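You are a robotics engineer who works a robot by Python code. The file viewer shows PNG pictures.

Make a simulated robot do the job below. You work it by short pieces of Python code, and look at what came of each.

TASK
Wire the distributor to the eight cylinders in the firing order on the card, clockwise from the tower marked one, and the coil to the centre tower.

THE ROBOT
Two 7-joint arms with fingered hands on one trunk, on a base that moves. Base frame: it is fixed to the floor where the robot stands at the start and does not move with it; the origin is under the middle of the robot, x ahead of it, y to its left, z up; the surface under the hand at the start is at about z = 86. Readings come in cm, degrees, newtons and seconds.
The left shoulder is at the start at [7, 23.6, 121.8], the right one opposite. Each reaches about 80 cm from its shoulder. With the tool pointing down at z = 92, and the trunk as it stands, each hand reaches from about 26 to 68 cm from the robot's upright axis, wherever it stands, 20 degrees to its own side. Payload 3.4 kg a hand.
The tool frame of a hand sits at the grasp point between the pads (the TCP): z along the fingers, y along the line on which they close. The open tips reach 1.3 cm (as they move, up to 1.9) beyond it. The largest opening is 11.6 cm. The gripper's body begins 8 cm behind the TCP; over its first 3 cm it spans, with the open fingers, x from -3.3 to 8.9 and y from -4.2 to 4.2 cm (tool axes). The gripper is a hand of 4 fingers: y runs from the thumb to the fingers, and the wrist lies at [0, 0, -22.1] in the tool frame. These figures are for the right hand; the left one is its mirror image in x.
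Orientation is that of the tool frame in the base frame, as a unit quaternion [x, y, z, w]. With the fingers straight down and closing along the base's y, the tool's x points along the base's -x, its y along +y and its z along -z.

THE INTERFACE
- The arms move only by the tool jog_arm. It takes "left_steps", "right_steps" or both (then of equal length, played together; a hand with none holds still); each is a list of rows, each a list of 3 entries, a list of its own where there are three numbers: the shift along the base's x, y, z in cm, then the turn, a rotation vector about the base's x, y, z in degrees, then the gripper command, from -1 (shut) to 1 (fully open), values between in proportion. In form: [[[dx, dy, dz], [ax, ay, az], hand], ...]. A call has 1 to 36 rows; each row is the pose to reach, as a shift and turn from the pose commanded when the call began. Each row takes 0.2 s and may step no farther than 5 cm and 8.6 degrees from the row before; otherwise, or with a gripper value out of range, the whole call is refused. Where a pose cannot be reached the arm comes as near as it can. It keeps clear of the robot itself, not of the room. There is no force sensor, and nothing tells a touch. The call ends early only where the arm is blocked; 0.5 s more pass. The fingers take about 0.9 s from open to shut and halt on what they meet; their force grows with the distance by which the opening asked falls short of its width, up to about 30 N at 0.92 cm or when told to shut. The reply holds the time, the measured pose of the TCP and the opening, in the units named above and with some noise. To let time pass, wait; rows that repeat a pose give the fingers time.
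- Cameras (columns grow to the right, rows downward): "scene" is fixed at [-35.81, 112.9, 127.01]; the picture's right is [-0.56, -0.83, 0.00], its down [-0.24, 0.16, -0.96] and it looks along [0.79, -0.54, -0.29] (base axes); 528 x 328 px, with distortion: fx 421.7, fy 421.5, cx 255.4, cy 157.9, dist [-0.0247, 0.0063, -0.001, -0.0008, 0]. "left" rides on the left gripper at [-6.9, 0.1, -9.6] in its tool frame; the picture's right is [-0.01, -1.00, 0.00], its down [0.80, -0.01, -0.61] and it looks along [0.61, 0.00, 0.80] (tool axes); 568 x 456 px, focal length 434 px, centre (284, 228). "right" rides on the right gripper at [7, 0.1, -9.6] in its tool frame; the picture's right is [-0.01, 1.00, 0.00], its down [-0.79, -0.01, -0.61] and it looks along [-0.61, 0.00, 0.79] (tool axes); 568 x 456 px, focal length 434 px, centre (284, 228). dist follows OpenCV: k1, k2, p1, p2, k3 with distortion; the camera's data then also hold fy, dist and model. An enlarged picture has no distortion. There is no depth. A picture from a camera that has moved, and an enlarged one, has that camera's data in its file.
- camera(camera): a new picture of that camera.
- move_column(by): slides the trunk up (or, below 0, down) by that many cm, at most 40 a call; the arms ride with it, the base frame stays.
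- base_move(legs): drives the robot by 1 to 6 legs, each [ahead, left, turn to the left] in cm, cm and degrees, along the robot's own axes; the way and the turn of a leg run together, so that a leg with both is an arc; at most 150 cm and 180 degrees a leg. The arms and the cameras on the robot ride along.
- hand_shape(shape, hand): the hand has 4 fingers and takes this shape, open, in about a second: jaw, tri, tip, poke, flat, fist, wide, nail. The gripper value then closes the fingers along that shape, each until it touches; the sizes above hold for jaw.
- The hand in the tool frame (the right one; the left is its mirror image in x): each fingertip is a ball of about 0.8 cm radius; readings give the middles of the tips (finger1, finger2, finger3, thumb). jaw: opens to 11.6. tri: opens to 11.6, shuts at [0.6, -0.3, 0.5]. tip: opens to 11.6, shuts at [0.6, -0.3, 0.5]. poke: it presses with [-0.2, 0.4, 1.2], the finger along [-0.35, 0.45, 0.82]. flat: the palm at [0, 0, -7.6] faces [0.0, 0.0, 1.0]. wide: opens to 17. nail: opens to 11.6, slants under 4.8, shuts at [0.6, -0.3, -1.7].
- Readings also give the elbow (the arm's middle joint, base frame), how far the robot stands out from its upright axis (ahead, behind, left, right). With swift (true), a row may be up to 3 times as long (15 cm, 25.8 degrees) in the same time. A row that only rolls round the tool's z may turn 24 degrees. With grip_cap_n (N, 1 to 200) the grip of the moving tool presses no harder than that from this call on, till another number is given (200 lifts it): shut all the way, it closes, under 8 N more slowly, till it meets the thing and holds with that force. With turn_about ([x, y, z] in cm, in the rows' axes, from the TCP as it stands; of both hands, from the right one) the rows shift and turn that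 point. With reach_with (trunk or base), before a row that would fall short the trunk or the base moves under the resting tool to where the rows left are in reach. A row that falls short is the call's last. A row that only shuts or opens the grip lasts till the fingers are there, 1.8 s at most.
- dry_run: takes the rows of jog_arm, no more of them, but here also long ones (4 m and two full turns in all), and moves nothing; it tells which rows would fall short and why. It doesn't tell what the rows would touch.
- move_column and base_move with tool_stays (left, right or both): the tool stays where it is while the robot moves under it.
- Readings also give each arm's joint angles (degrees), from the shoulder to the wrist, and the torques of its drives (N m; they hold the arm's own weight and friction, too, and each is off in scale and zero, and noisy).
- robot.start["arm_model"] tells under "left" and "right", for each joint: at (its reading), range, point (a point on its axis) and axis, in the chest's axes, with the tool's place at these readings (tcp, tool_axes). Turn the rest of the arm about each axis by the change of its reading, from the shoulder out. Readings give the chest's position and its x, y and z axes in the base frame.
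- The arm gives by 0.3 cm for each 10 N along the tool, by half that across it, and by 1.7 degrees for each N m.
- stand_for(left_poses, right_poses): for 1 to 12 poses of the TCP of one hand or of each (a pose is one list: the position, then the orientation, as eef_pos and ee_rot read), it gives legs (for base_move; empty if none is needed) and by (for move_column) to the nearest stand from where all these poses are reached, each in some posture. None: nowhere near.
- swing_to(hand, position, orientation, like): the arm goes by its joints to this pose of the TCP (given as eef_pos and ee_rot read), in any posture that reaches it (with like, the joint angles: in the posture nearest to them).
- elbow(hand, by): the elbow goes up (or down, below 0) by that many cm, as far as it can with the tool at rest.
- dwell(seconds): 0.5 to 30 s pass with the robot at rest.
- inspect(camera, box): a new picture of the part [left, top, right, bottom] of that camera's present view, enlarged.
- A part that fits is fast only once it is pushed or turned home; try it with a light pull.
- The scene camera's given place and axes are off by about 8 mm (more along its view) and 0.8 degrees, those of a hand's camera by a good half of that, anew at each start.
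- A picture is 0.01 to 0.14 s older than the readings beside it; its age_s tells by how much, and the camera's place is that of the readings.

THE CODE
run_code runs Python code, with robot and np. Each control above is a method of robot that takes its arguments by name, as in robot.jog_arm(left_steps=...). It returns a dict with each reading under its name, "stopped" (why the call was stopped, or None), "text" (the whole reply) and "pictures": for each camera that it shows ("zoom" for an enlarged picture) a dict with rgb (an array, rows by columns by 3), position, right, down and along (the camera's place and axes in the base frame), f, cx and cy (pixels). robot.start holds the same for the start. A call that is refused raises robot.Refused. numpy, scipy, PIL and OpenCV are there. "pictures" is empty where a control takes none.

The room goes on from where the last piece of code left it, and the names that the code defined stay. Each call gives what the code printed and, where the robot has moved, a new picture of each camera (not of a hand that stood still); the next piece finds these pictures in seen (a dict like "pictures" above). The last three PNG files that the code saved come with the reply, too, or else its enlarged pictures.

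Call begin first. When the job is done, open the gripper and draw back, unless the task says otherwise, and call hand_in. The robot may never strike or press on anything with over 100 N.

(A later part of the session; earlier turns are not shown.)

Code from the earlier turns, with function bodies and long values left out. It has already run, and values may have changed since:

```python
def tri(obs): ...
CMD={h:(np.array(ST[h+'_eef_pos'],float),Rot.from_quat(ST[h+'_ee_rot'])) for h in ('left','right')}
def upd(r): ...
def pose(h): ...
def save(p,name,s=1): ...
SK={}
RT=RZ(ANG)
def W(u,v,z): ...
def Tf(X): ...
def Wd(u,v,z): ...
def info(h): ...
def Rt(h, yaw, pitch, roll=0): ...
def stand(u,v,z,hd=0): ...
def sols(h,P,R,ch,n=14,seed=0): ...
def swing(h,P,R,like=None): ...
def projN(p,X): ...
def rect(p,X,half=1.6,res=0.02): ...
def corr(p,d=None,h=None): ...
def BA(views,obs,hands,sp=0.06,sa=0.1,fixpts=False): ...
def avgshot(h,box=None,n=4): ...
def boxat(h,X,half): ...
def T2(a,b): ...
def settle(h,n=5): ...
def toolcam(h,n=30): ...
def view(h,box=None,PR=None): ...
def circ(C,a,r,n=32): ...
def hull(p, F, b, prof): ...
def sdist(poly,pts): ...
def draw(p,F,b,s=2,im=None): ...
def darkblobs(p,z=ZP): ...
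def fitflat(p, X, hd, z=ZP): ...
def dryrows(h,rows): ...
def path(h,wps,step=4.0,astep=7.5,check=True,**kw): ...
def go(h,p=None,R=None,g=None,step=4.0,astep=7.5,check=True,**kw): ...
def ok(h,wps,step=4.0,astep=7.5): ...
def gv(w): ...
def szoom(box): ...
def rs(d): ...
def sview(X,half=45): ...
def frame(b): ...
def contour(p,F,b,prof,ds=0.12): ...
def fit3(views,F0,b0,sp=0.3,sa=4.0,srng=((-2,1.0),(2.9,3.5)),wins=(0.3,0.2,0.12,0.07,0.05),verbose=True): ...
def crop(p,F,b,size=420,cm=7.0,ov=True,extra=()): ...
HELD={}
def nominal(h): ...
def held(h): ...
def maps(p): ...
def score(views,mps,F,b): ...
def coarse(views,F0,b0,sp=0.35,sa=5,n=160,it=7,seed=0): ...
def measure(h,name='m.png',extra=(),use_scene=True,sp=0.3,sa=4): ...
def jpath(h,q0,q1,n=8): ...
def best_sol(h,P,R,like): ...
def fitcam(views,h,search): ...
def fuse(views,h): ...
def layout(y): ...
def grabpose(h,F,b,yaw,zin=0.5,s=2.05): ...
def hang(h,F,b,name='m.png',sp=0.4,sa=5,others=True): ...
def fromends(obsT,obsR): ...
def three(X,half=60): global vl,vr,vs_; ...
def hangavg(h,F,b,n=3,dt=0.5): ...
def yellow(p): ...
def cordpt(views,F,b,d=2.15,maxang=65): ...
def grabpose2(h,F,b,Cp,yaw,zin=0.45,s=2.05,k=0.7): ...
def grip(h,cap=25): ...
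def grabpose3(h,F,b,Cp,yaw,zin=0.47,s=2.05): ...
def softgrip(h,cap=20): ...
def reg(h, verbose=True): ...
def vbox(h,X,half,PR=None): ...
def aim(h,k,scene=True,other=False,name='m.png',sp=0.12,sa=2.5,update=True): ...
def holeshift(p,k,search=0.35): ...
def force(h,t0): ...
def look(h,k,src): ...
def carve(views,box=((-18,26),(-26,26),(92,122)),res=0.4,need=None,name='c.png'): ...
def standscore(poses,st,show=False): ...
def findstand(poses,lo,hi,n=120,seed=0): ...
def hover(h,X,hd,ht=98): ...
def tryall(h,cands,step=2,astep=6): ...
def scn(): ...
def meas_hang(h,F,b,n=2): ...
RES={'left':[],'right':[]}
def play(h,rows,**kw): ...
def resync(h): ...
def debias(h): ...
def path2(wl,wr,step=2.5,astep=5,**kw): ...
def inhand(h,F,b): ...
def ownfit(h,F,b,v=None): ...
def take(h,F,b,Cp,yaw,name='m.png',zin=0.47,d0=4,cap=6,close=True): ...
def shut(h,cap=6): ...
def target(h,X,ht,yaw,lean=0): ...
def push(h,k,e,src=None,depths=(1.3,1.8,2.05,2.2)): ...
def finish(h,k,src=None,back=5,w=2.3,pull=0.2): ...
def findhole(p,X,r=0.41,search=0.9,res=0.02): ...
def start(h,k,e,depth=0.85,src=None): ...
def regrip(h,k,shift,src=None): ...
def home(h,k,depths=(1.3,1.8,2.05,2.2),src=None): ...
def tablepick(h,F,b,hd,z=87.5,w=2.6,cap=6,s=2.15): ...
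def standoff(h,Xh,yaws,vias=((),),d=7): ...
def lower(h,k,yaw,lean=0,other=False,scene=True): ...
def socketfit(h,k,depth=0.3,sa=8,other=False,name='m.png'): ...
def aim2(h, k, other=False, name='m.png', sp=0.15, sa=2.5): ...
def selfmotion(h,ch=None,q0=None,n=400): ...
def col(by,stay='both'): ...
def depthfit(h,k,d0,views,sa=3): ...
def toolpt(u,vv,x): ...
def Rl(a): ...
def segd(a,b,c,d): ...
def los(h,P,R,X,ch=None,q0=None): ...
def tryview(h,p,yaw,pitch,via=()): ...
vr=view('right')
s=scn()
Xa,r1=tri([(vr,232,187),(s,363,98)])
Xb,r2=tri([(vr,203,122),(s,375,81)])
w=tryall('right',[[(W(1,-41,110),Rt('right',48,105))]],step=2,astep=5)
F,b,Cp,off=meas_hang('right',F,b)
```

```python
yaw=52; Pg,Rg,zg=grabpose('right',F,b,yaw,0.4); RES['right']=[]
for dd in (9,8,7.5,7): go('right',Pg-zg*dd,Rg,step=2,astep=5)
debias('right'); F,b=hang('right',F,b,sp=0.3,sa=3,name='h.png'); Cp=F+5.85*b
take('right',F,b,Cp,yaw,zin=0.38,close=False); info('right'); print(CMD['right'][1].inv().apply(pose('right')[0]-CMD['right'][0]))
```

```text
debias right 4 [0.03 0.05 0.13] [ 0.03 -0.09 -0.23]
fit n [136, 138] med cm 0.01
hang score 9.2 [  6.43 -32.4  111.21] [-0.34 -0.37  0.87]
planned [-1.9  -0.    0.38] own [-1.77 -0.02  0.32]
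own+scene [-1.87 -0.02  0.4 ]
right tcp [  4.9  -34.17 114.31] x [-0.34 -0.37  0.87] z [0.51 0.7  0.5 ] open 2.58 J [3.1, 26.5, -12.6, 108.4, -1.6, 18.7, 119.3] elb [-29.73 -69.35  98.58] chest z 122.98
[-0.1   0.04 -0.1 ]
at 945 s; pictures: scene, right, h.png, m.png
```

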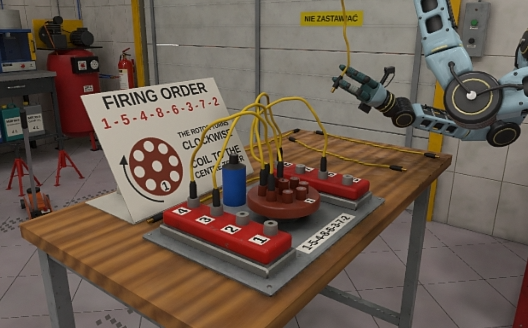

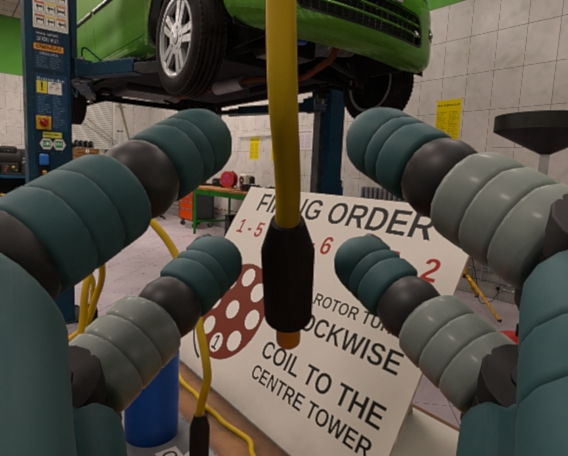

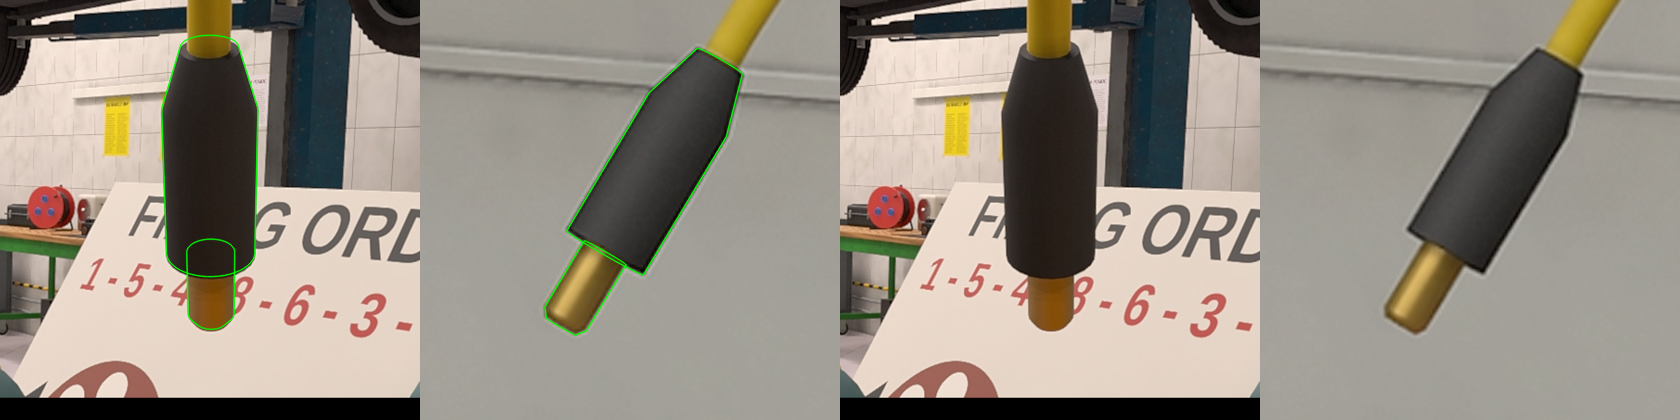

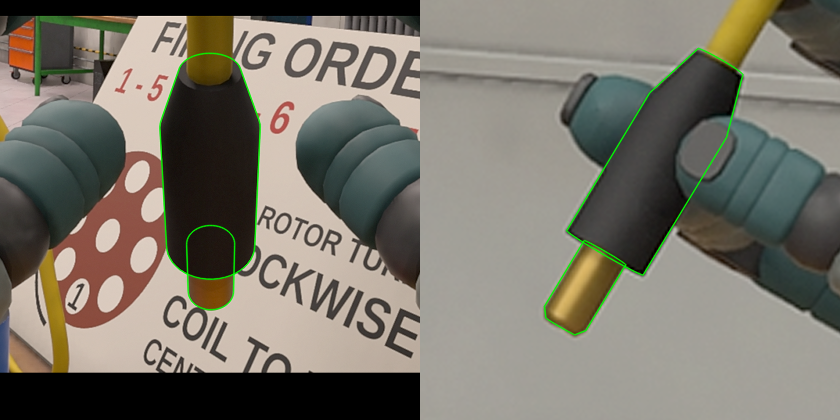

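```python
P,R=CMD['right']; Fh,bh=held('right'); go('right',P+R.apply([0,0,0.06]),R,check=False); P,R=CMD['right']; HELD['right']=(R.inv().apply(Fh-P),R.inv().apply(bh))
a,im=shut('right'); save(np.hstack(im),'m.png'); print(grip('left',6))
```

```text
gap plug 2.65 gap cord 2.01 mid -0.02
after [-1.89  0.03  0.32] [1.   0.06 0.06]
gap plug 2.61 gap cord 2.02 mid 0.01
True
at 949 s; pictures: scene, right, left, m.png
```

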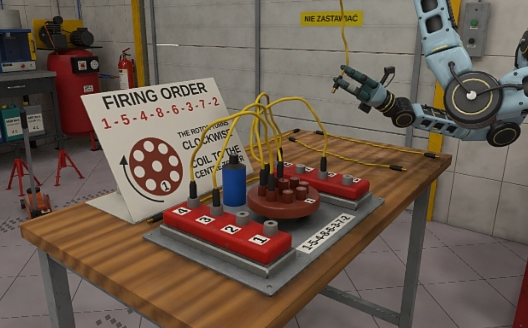

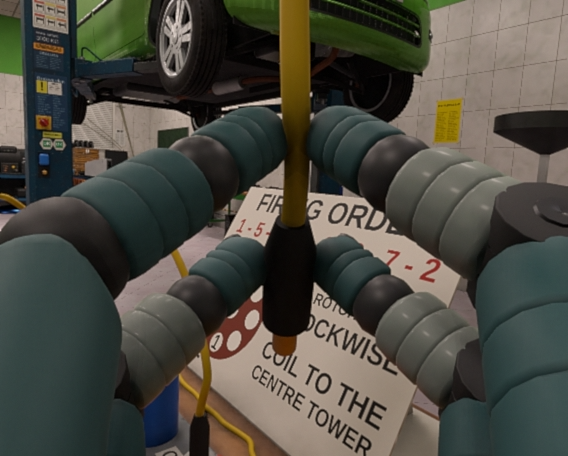

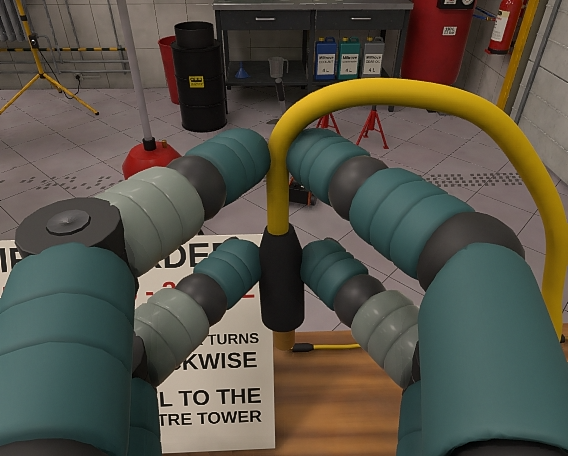

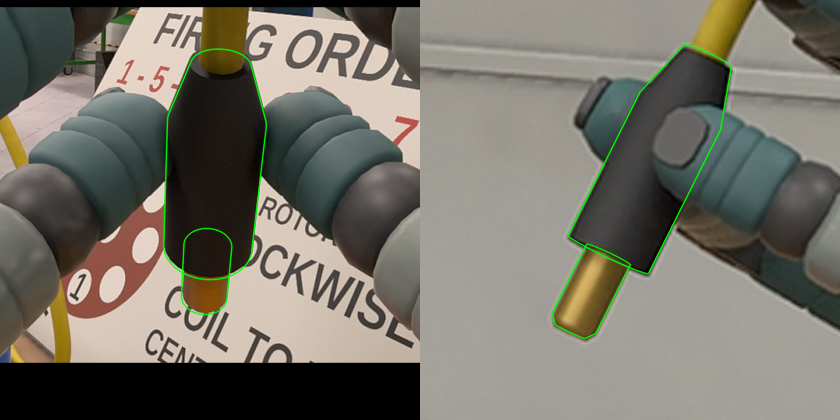

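```python
Pt,Rtg=target('right',SK['c7'],4,87,0)
wr=[(W(6,-31,112),Rt('right',70,100)),(Pt+Wd(0,-5,1.5),Rtg),(Pt,Rtg)]
wl=[(W(2,-18,133),Rt('left',-3,90)),(W(0,-13,125),Rt('left',-3,90)),(W(-1,-10,121),Rt('left',-3,90))]
path2(wl,wr,step=1.0,astep=2.5); print(grip('left',6),grip('right',6)); info('left'); info('right')
e,F,b=aim('right','c7',other=True,sp=0.2,sa=4)
```

```text
gap plug 2.61 gap cord 2.02 mid 0.01
gap plug 2.65 gap cord 2.01 mid -0.02
True True
left tcp [ -1.07  -9.82 120.8 ] x [-0.  0. -1.] z [ 1.   -0.05 -0.  ] open 0.0 J [27.7, 14.7, -19.2, 117.6, 20.4, -46.5, 97.7] elb [-45.84  -6.24 100.97] chest z 123.12
right tcp [  5.76 -15.77 103.01] x [-0.06 -0.05  1.  ] z [0.05 1.   0.06] open 0.13 J [52.9, 26.5, -65.2, 62.1, -10.6, 34.4, 153.5] elb [-14.3  -61.16 109.05] chest z 123.12
right reg: none
left reg: none
right c7 score 7.2 tip-hole [0.04 0.11 3.94] tilt [-1.    0.01] inhand [-1.95 -0.    0.42]
at 957 s; pictures: scene, right, left, m.png
```

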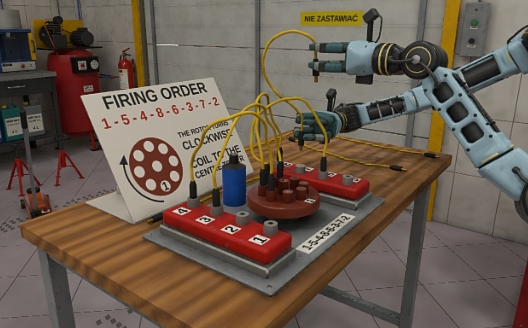

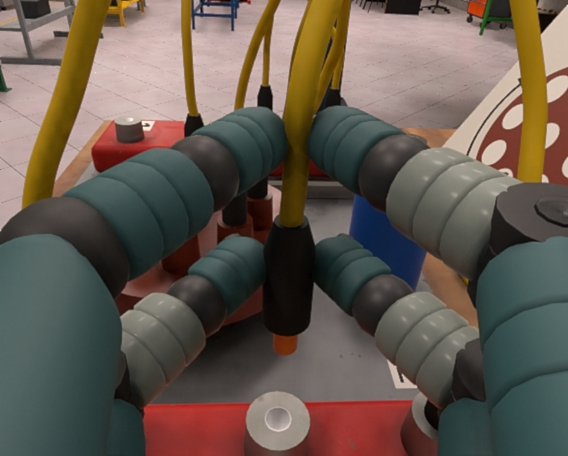

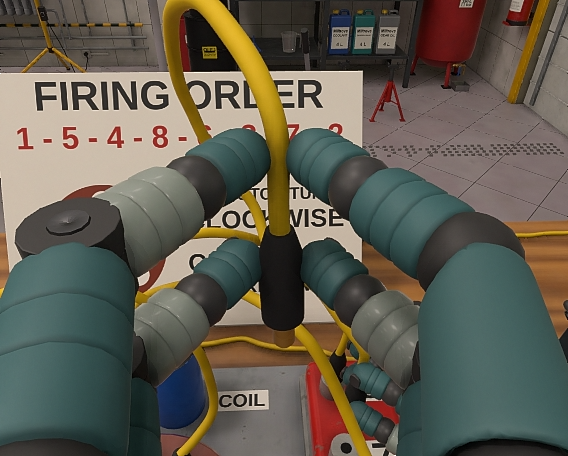

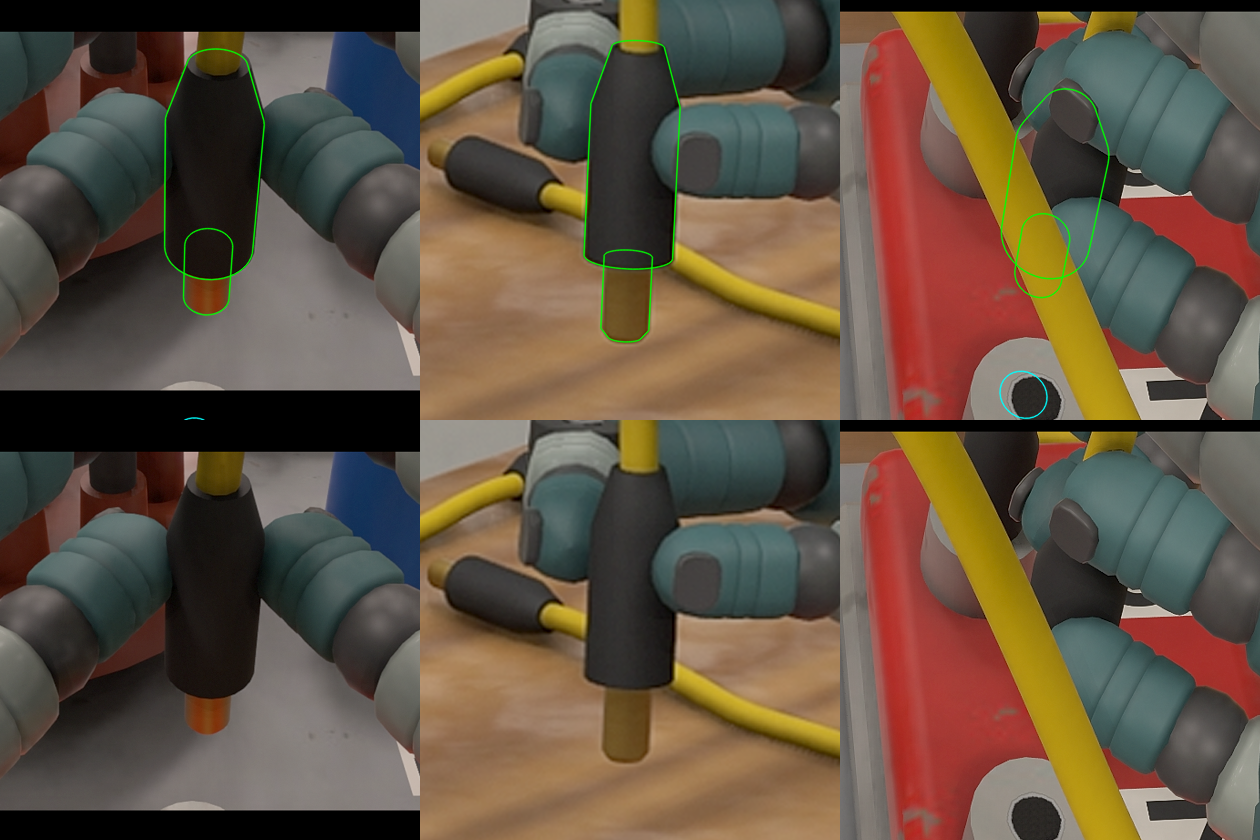

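```python
P,R=CMD['right']; print(ok('right',[(P-[0,0,6.3],R)],step=1))
go('left',W(-1.5,-10,119.5),step=1); e,F,b=lower('right','c7',87,1); info('right')
```

```text
(True, 'every row is in reach')
right reg: none
right c7 score 4.2 tip-hole [-0.08 -0.02  1.29] tilt [0.7 0.6] inhand [-1.96 -0.04  0.37]
right reg ['SE', 'S', 'SW'] [-0.07 -0.03 -0.04] [-0.02 -0.01  0.06] res 0.4
right c7 score 5.8 tip-hole [ 0.03 -0.05  0.37] tilt [-0.61  1.81] inhand [-1.94 -0.05  0.38]
right tcp [  5.8  -15.7   99.55] x [-0.05 -0.03  1.  ] z [0.05 1.   0.03] open 0.13 J [51.4, 23.4, -65.6, 55.6, -10.6, 37.6, 150.9] elb [-14.93 -59.72 108.05] chest z 123.12
at 964 s; pictures: scene, right, left, m.png
```

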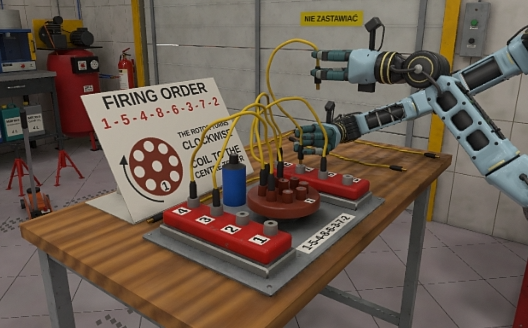

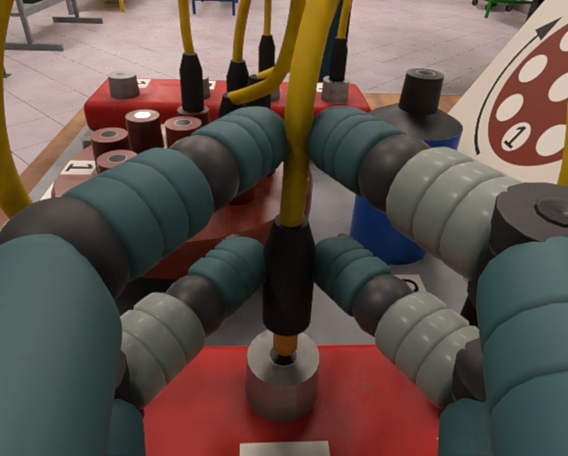

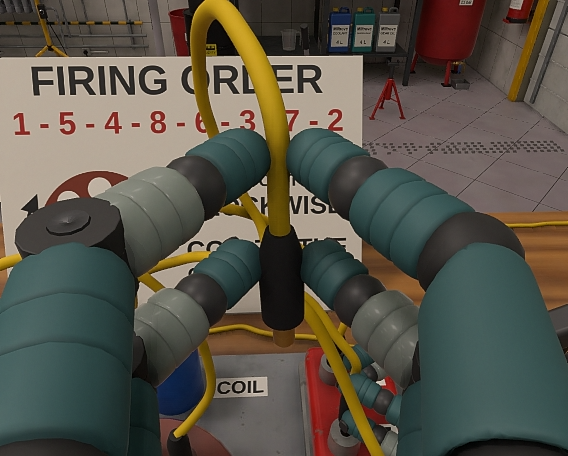

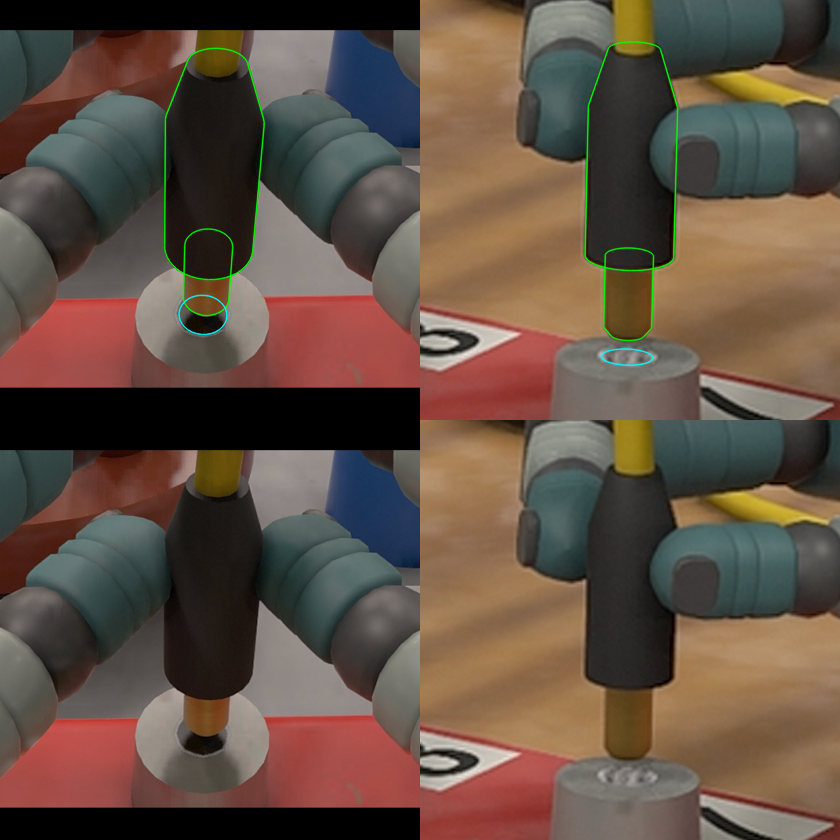

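```python
push('right','c7',np.array([0.04,-0.04,0.37]))
```

```text
0.45 [ 0.11 -0.12 -0.01] [ 0.1 -0.2  2.2]
1.3 [0.   0.05 0.42] [0.6 0.7 8.5]
1.8 [-0.14 -0.1   0.58] [ 1.5  1.8 15.2]
2.05 [ 0.06 -0.02  0.44] [ 1.9  1.4 13.3]
2.2 [ 0.06 -0.02  0.58] [ 2.2  1.8 15.1]
at 972 s; pictures: scene, right, left, m.png
```

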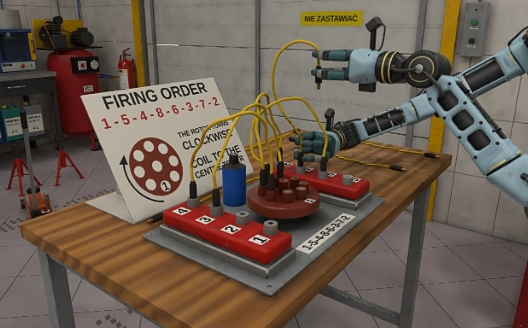

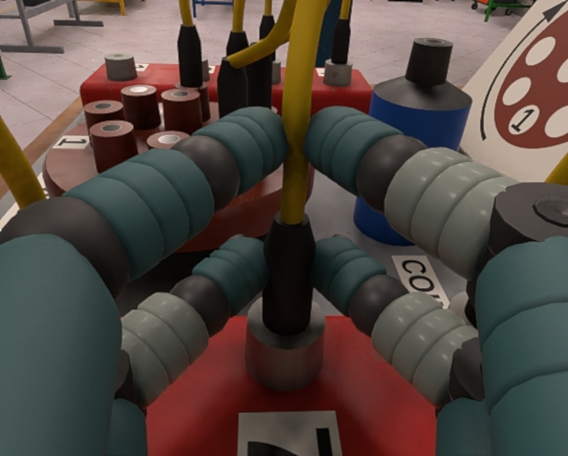

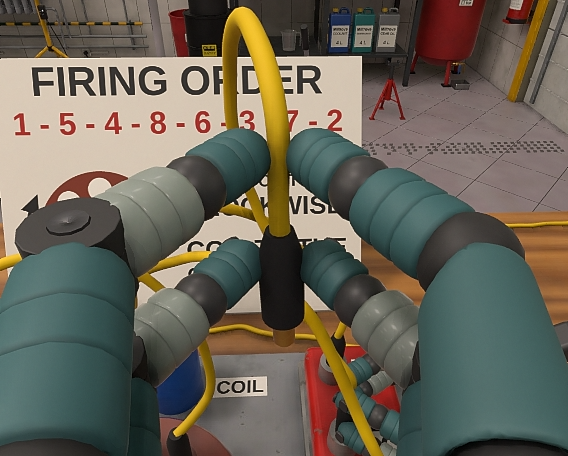

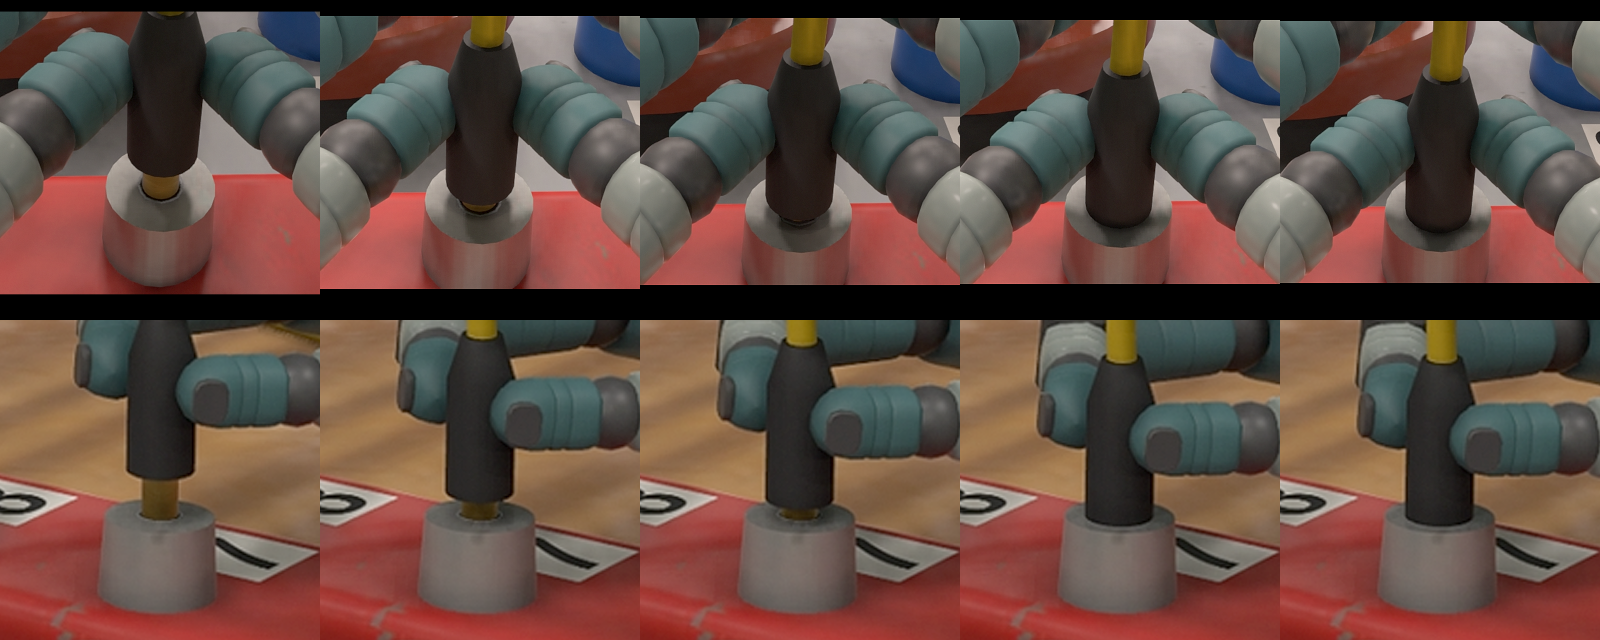

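```python
finish('right','c7',back=6,w=2.4)
R0=CMD['right'][1]; path('right',[(W(4,-27,101),R0)],step=2)
Pt,Rtg=target('left',SK['E'],3.5,2,0); print(Tf(Pt),RT.inv().apply(Rtg.apply([0,0,1])))
w=[(W(-4.5,-6.5,115),Rt('left',0,90)),(Pt+Wd(-3.5,0,3),Rtg),(Pt,Rtg)]; print(ok('left',w+[(Pt-[0,0,5.8],Rtg)],step=2))
path('left',w[:1],step=1,astep=2.5); s=scn(); save(s,'m.png'); print(grip('left',6))
```

```text
relaxed [0.1 0.5 7.4]
pull [-0.1   0.07 -0.11] [-1.5 -0.5  0.4]
[ -0.09  -4.47 103.73] [1.   0.03 0.08]
(True, 'every row is in reach')
gap plug 2.61 gap cord 2.02 mid 0.01
True
at 980 s; pictures: scene, right, left, f.png, m.png
```

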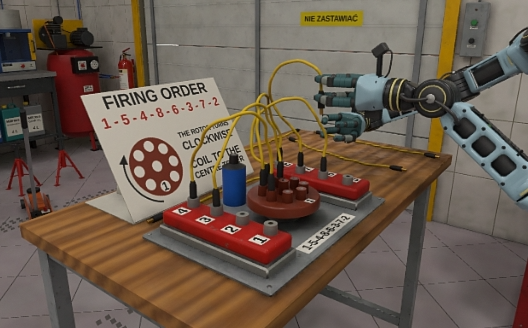

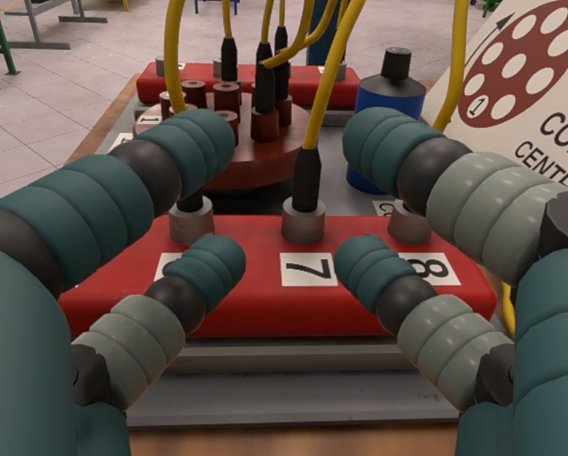

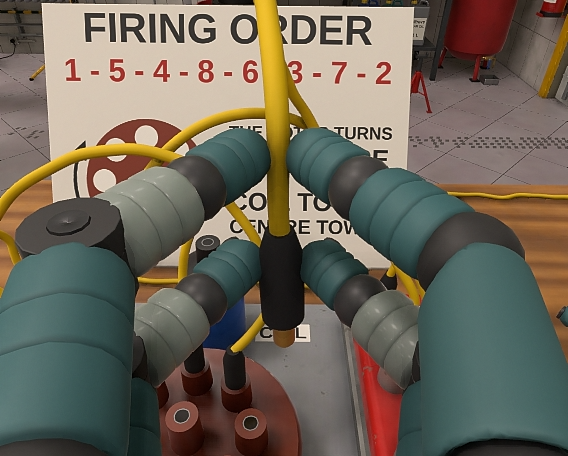

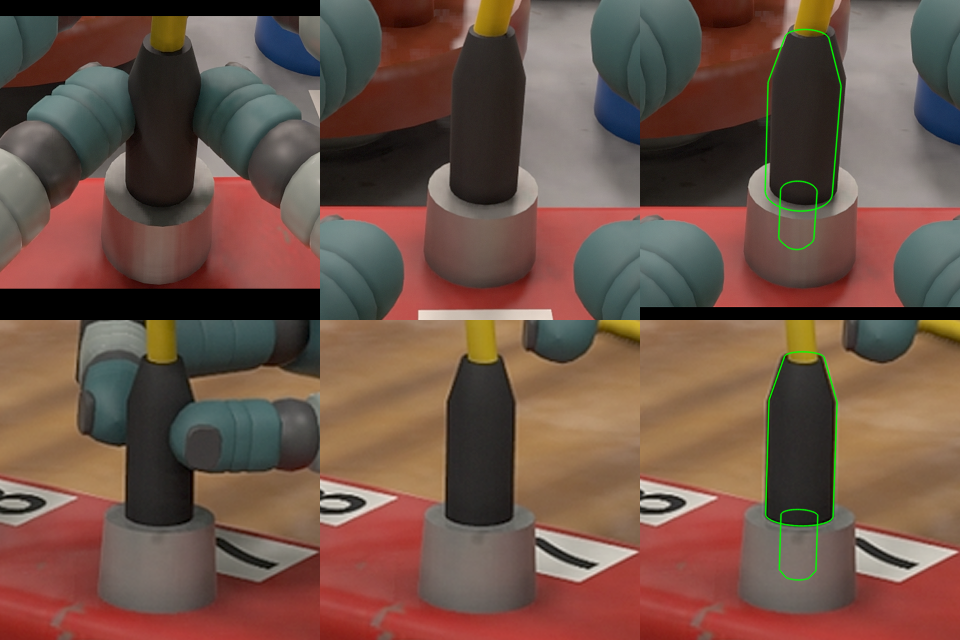

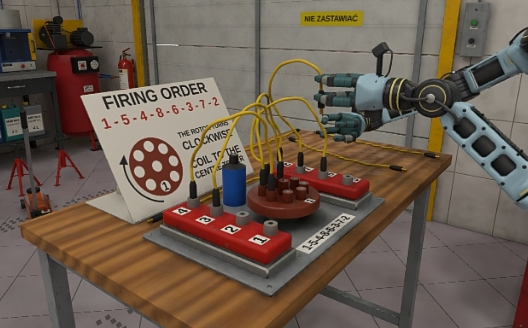

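```python
go('right',W(3.5,-27,101),g=1)
path('left',w[1:],step=1,astep=2.5); print(grip('left',6)); e,F,b=aim('left','E',other=True,sp=0.25,sa=5)
```

```text
gap plug 2.61 gap cord 2.02 mid 0.01
True
left reg ['C', 'E'] [-0.    0.06 -0.08] [-0.02 -0.01  0.04] res 0.8
right reg ['c5'] [-0.12 -0.09 -0.02] [-0.02  0.01  0.05] res 0.2
left E score 10.6 tip-hole [0.08 0.04 3.28] tilt [-1.98  0.49] inhand [2.14 0.03 0.51]
at 984 s; pictures: scene, right, left, m.png
```

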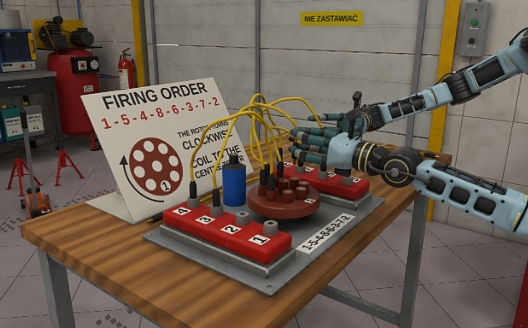

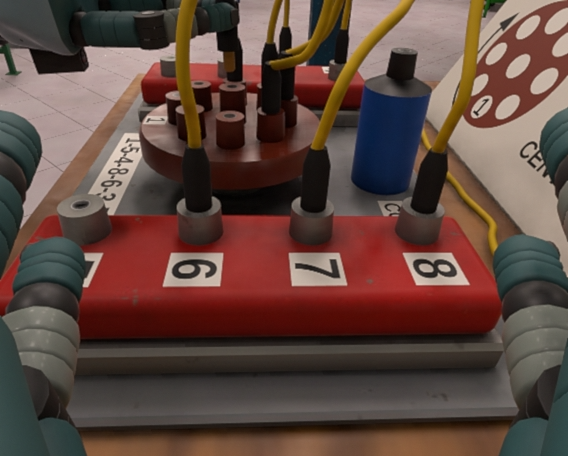

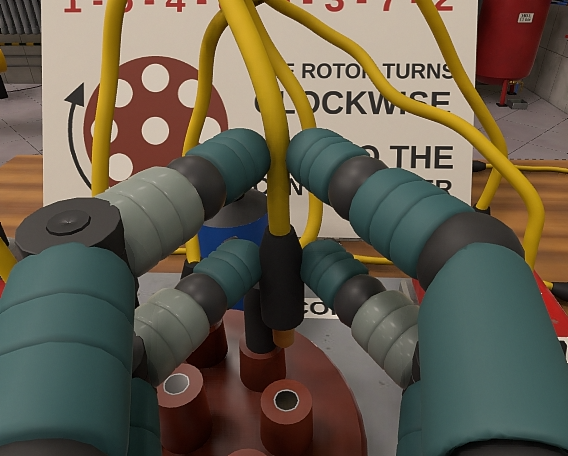

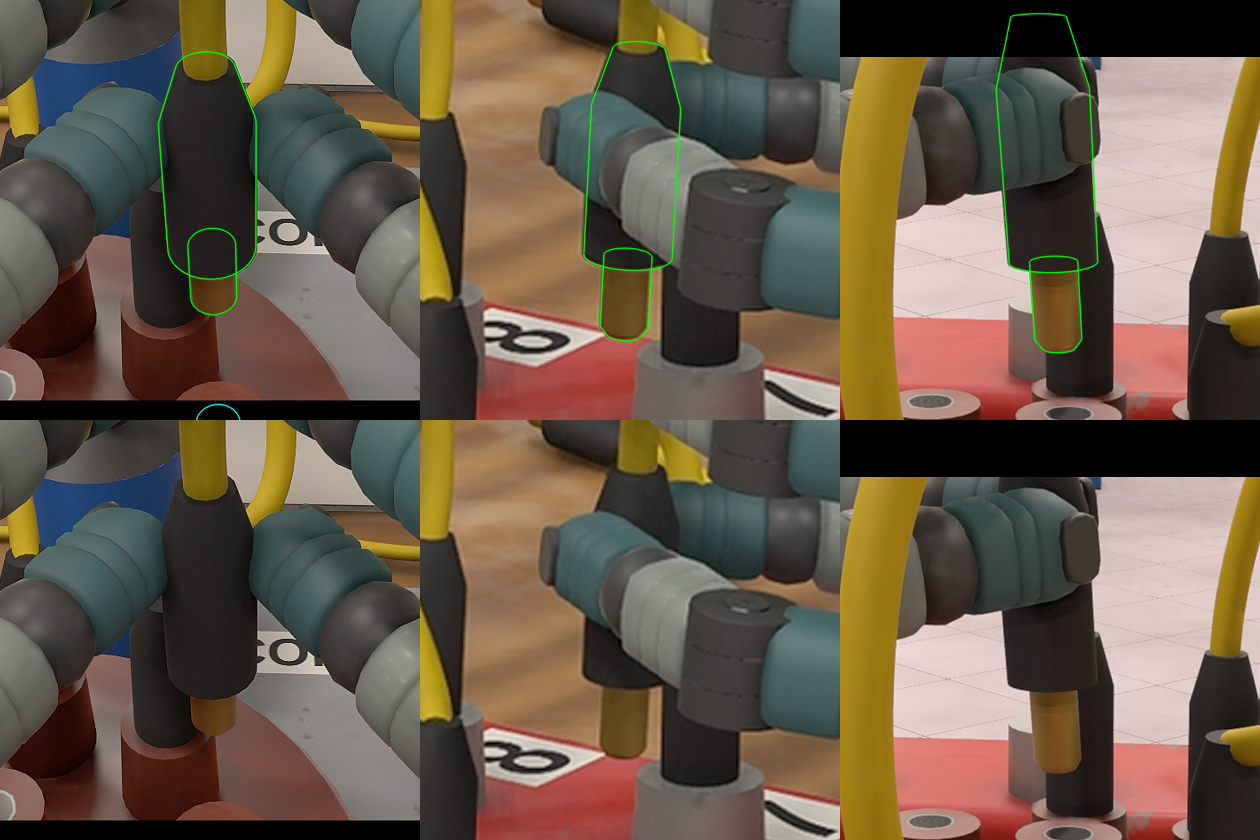

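```python
e,F,b=lower('left','E',2,1,other=True); info('left')
```

```text
left reg ['E', 'SE', 'coil'] [-0.04  0.16 -0.07] [ 0.    0.04 -0.01] res 0.2
right reg ['c5'] [-0.12 -0.08 -0.02] [-0.02  0.01  0.05] res 0.2
left E score 10.9 tip-hole [-0.04  0.09  1.29] tilt [0.99 0.02] inhand [2.15 0.13 0.47]
left reg ['E', 'SE', 'coil'] [ 0.01  0.19 -0.07] [-0.02  0.06 -0.02] res 0.6
right reg ['c5'] [-0.1  -0.07 -0.02] [-0.02  0.    0.04] res 0.2
left E score 10.2 tip-hole [0.06 0.02 0.32] tilt [ 0.98 -0.08] inhand [2.19 0.13 0.53]
left tcp [  0.14  -4.5  100.69] x [ 0.03  0.03 -1.  ] z [1.   0.04 0.03] open 0.0 J [12.7, 18.0, -21.8, 94.2, 20.3, -7.6, 89.4] elb [-52.67  -7.37  98.17] chest z 123.13
at 986 s; pictures: scene, left, m.png
```

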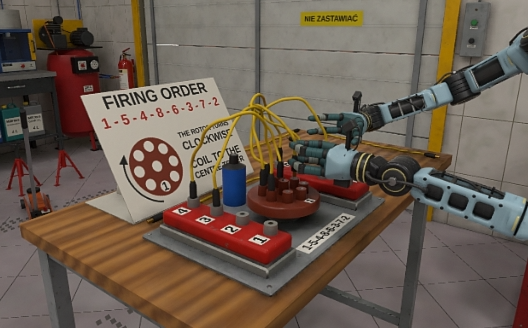

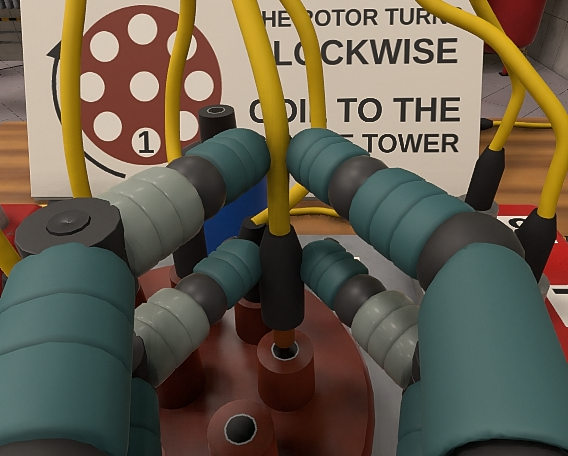

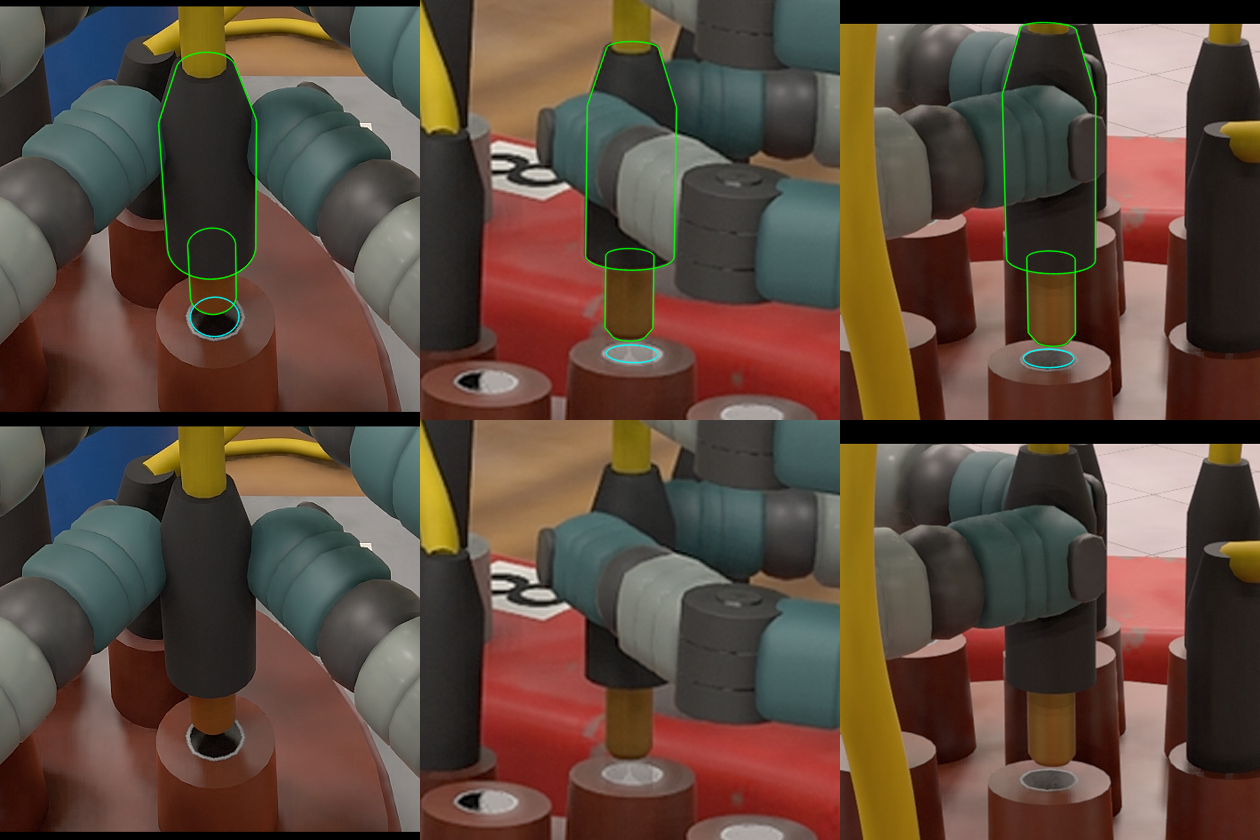

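```python
push('left','E',e,src=('left','right'))
```

```text
0.45 [-0.18  0.06  0.02] [-2.6  0.7  2.6]
1.3 [-0.17  0.08  0.25] [-3.1  2.2  8.8]
1.8 [-0.04  0.23  0.65] [-4.   1.9 14.5]
2.05 [-0.07  0.27  0.39] [-0.1  1.  12.3]
2.2 [-0.09  0.26  0.52] [-4.1  1.7 14.4]
at 991 s; pictures: scene, left, m.png
```

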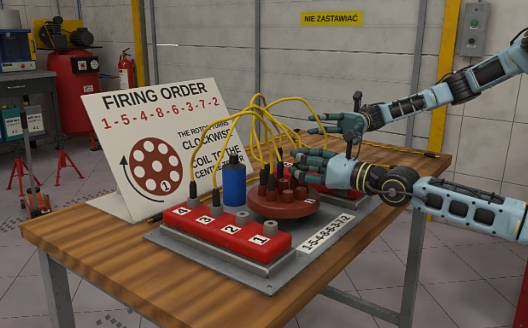

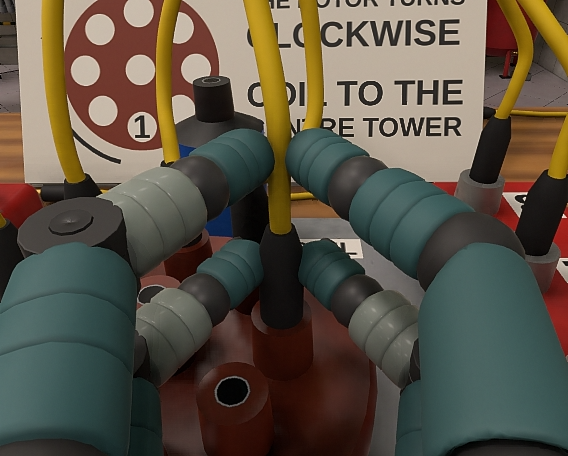

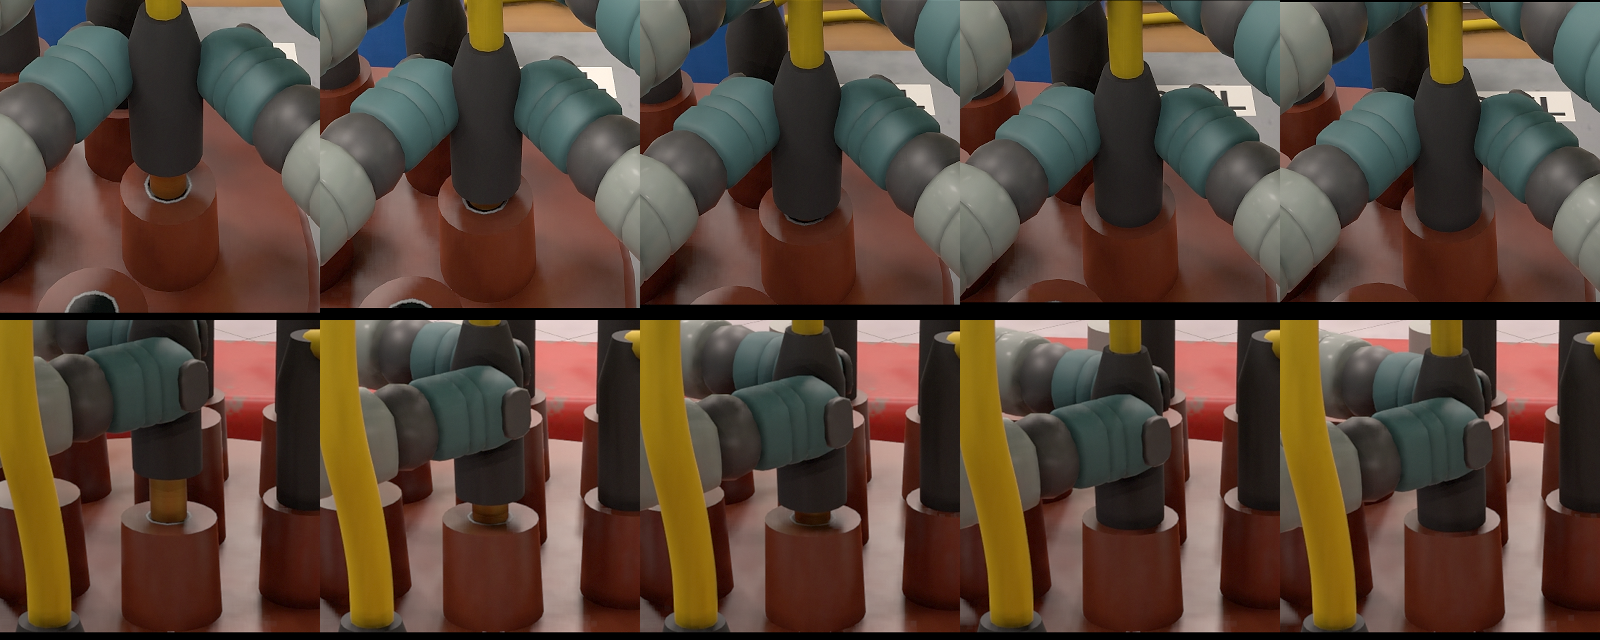

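```python
finish('left','E',src=('left','right'),back=5,w=2.2)
VS=[]
tryview('left',(-12,-4,108),0,98)
tryview('left',(-11,-12,113),15,98)
tryview('right',(4,-33,113),85,100)
tryview('right',(12,-33,114),95,98)
VS.append(sview(W(3,0,104),110))
save(np.vstack([np.hstack([v['rgb'] for v in VS[:2]]),np.hstack([v['rgb'] for v in (VS[2:4] if len(VS)>4 else [VS[2],VS[2]])])]),'m.png')
Q=carve(VS,need=len(VS)-1,name='c.png'); info('left'); info('right')
```

```text
relaxed [-1.5  1.5  5.7]
pull [-0.05  0.12 -0.25] [ 0.5  0.5 -1.9]
left tcp [-11.12 -12.   112.86] x [ 0.13  0.04 -0.99] z [0.96 0.26 0.13] open 11.55 J [-13.8, -5.3, -20.9, 133.7, -21.6, -24.5, 98.6] elb [-59.2  -22.55  96.21] chest z 123.24
right tcp [ 12.08 -33.08 113.93] x [ 0.01 -0.14  0.99] z [-0.09  0.99  0.14] open 11.56 J [62.2, 45.3, -62.7, 57.4, -8.5, 63.9, 170.3] elb [-13.02 -68.87 114.87] chest z 123.24
at 1001 s; pictures: scene, right, left, f.png, m.png, c.png
```

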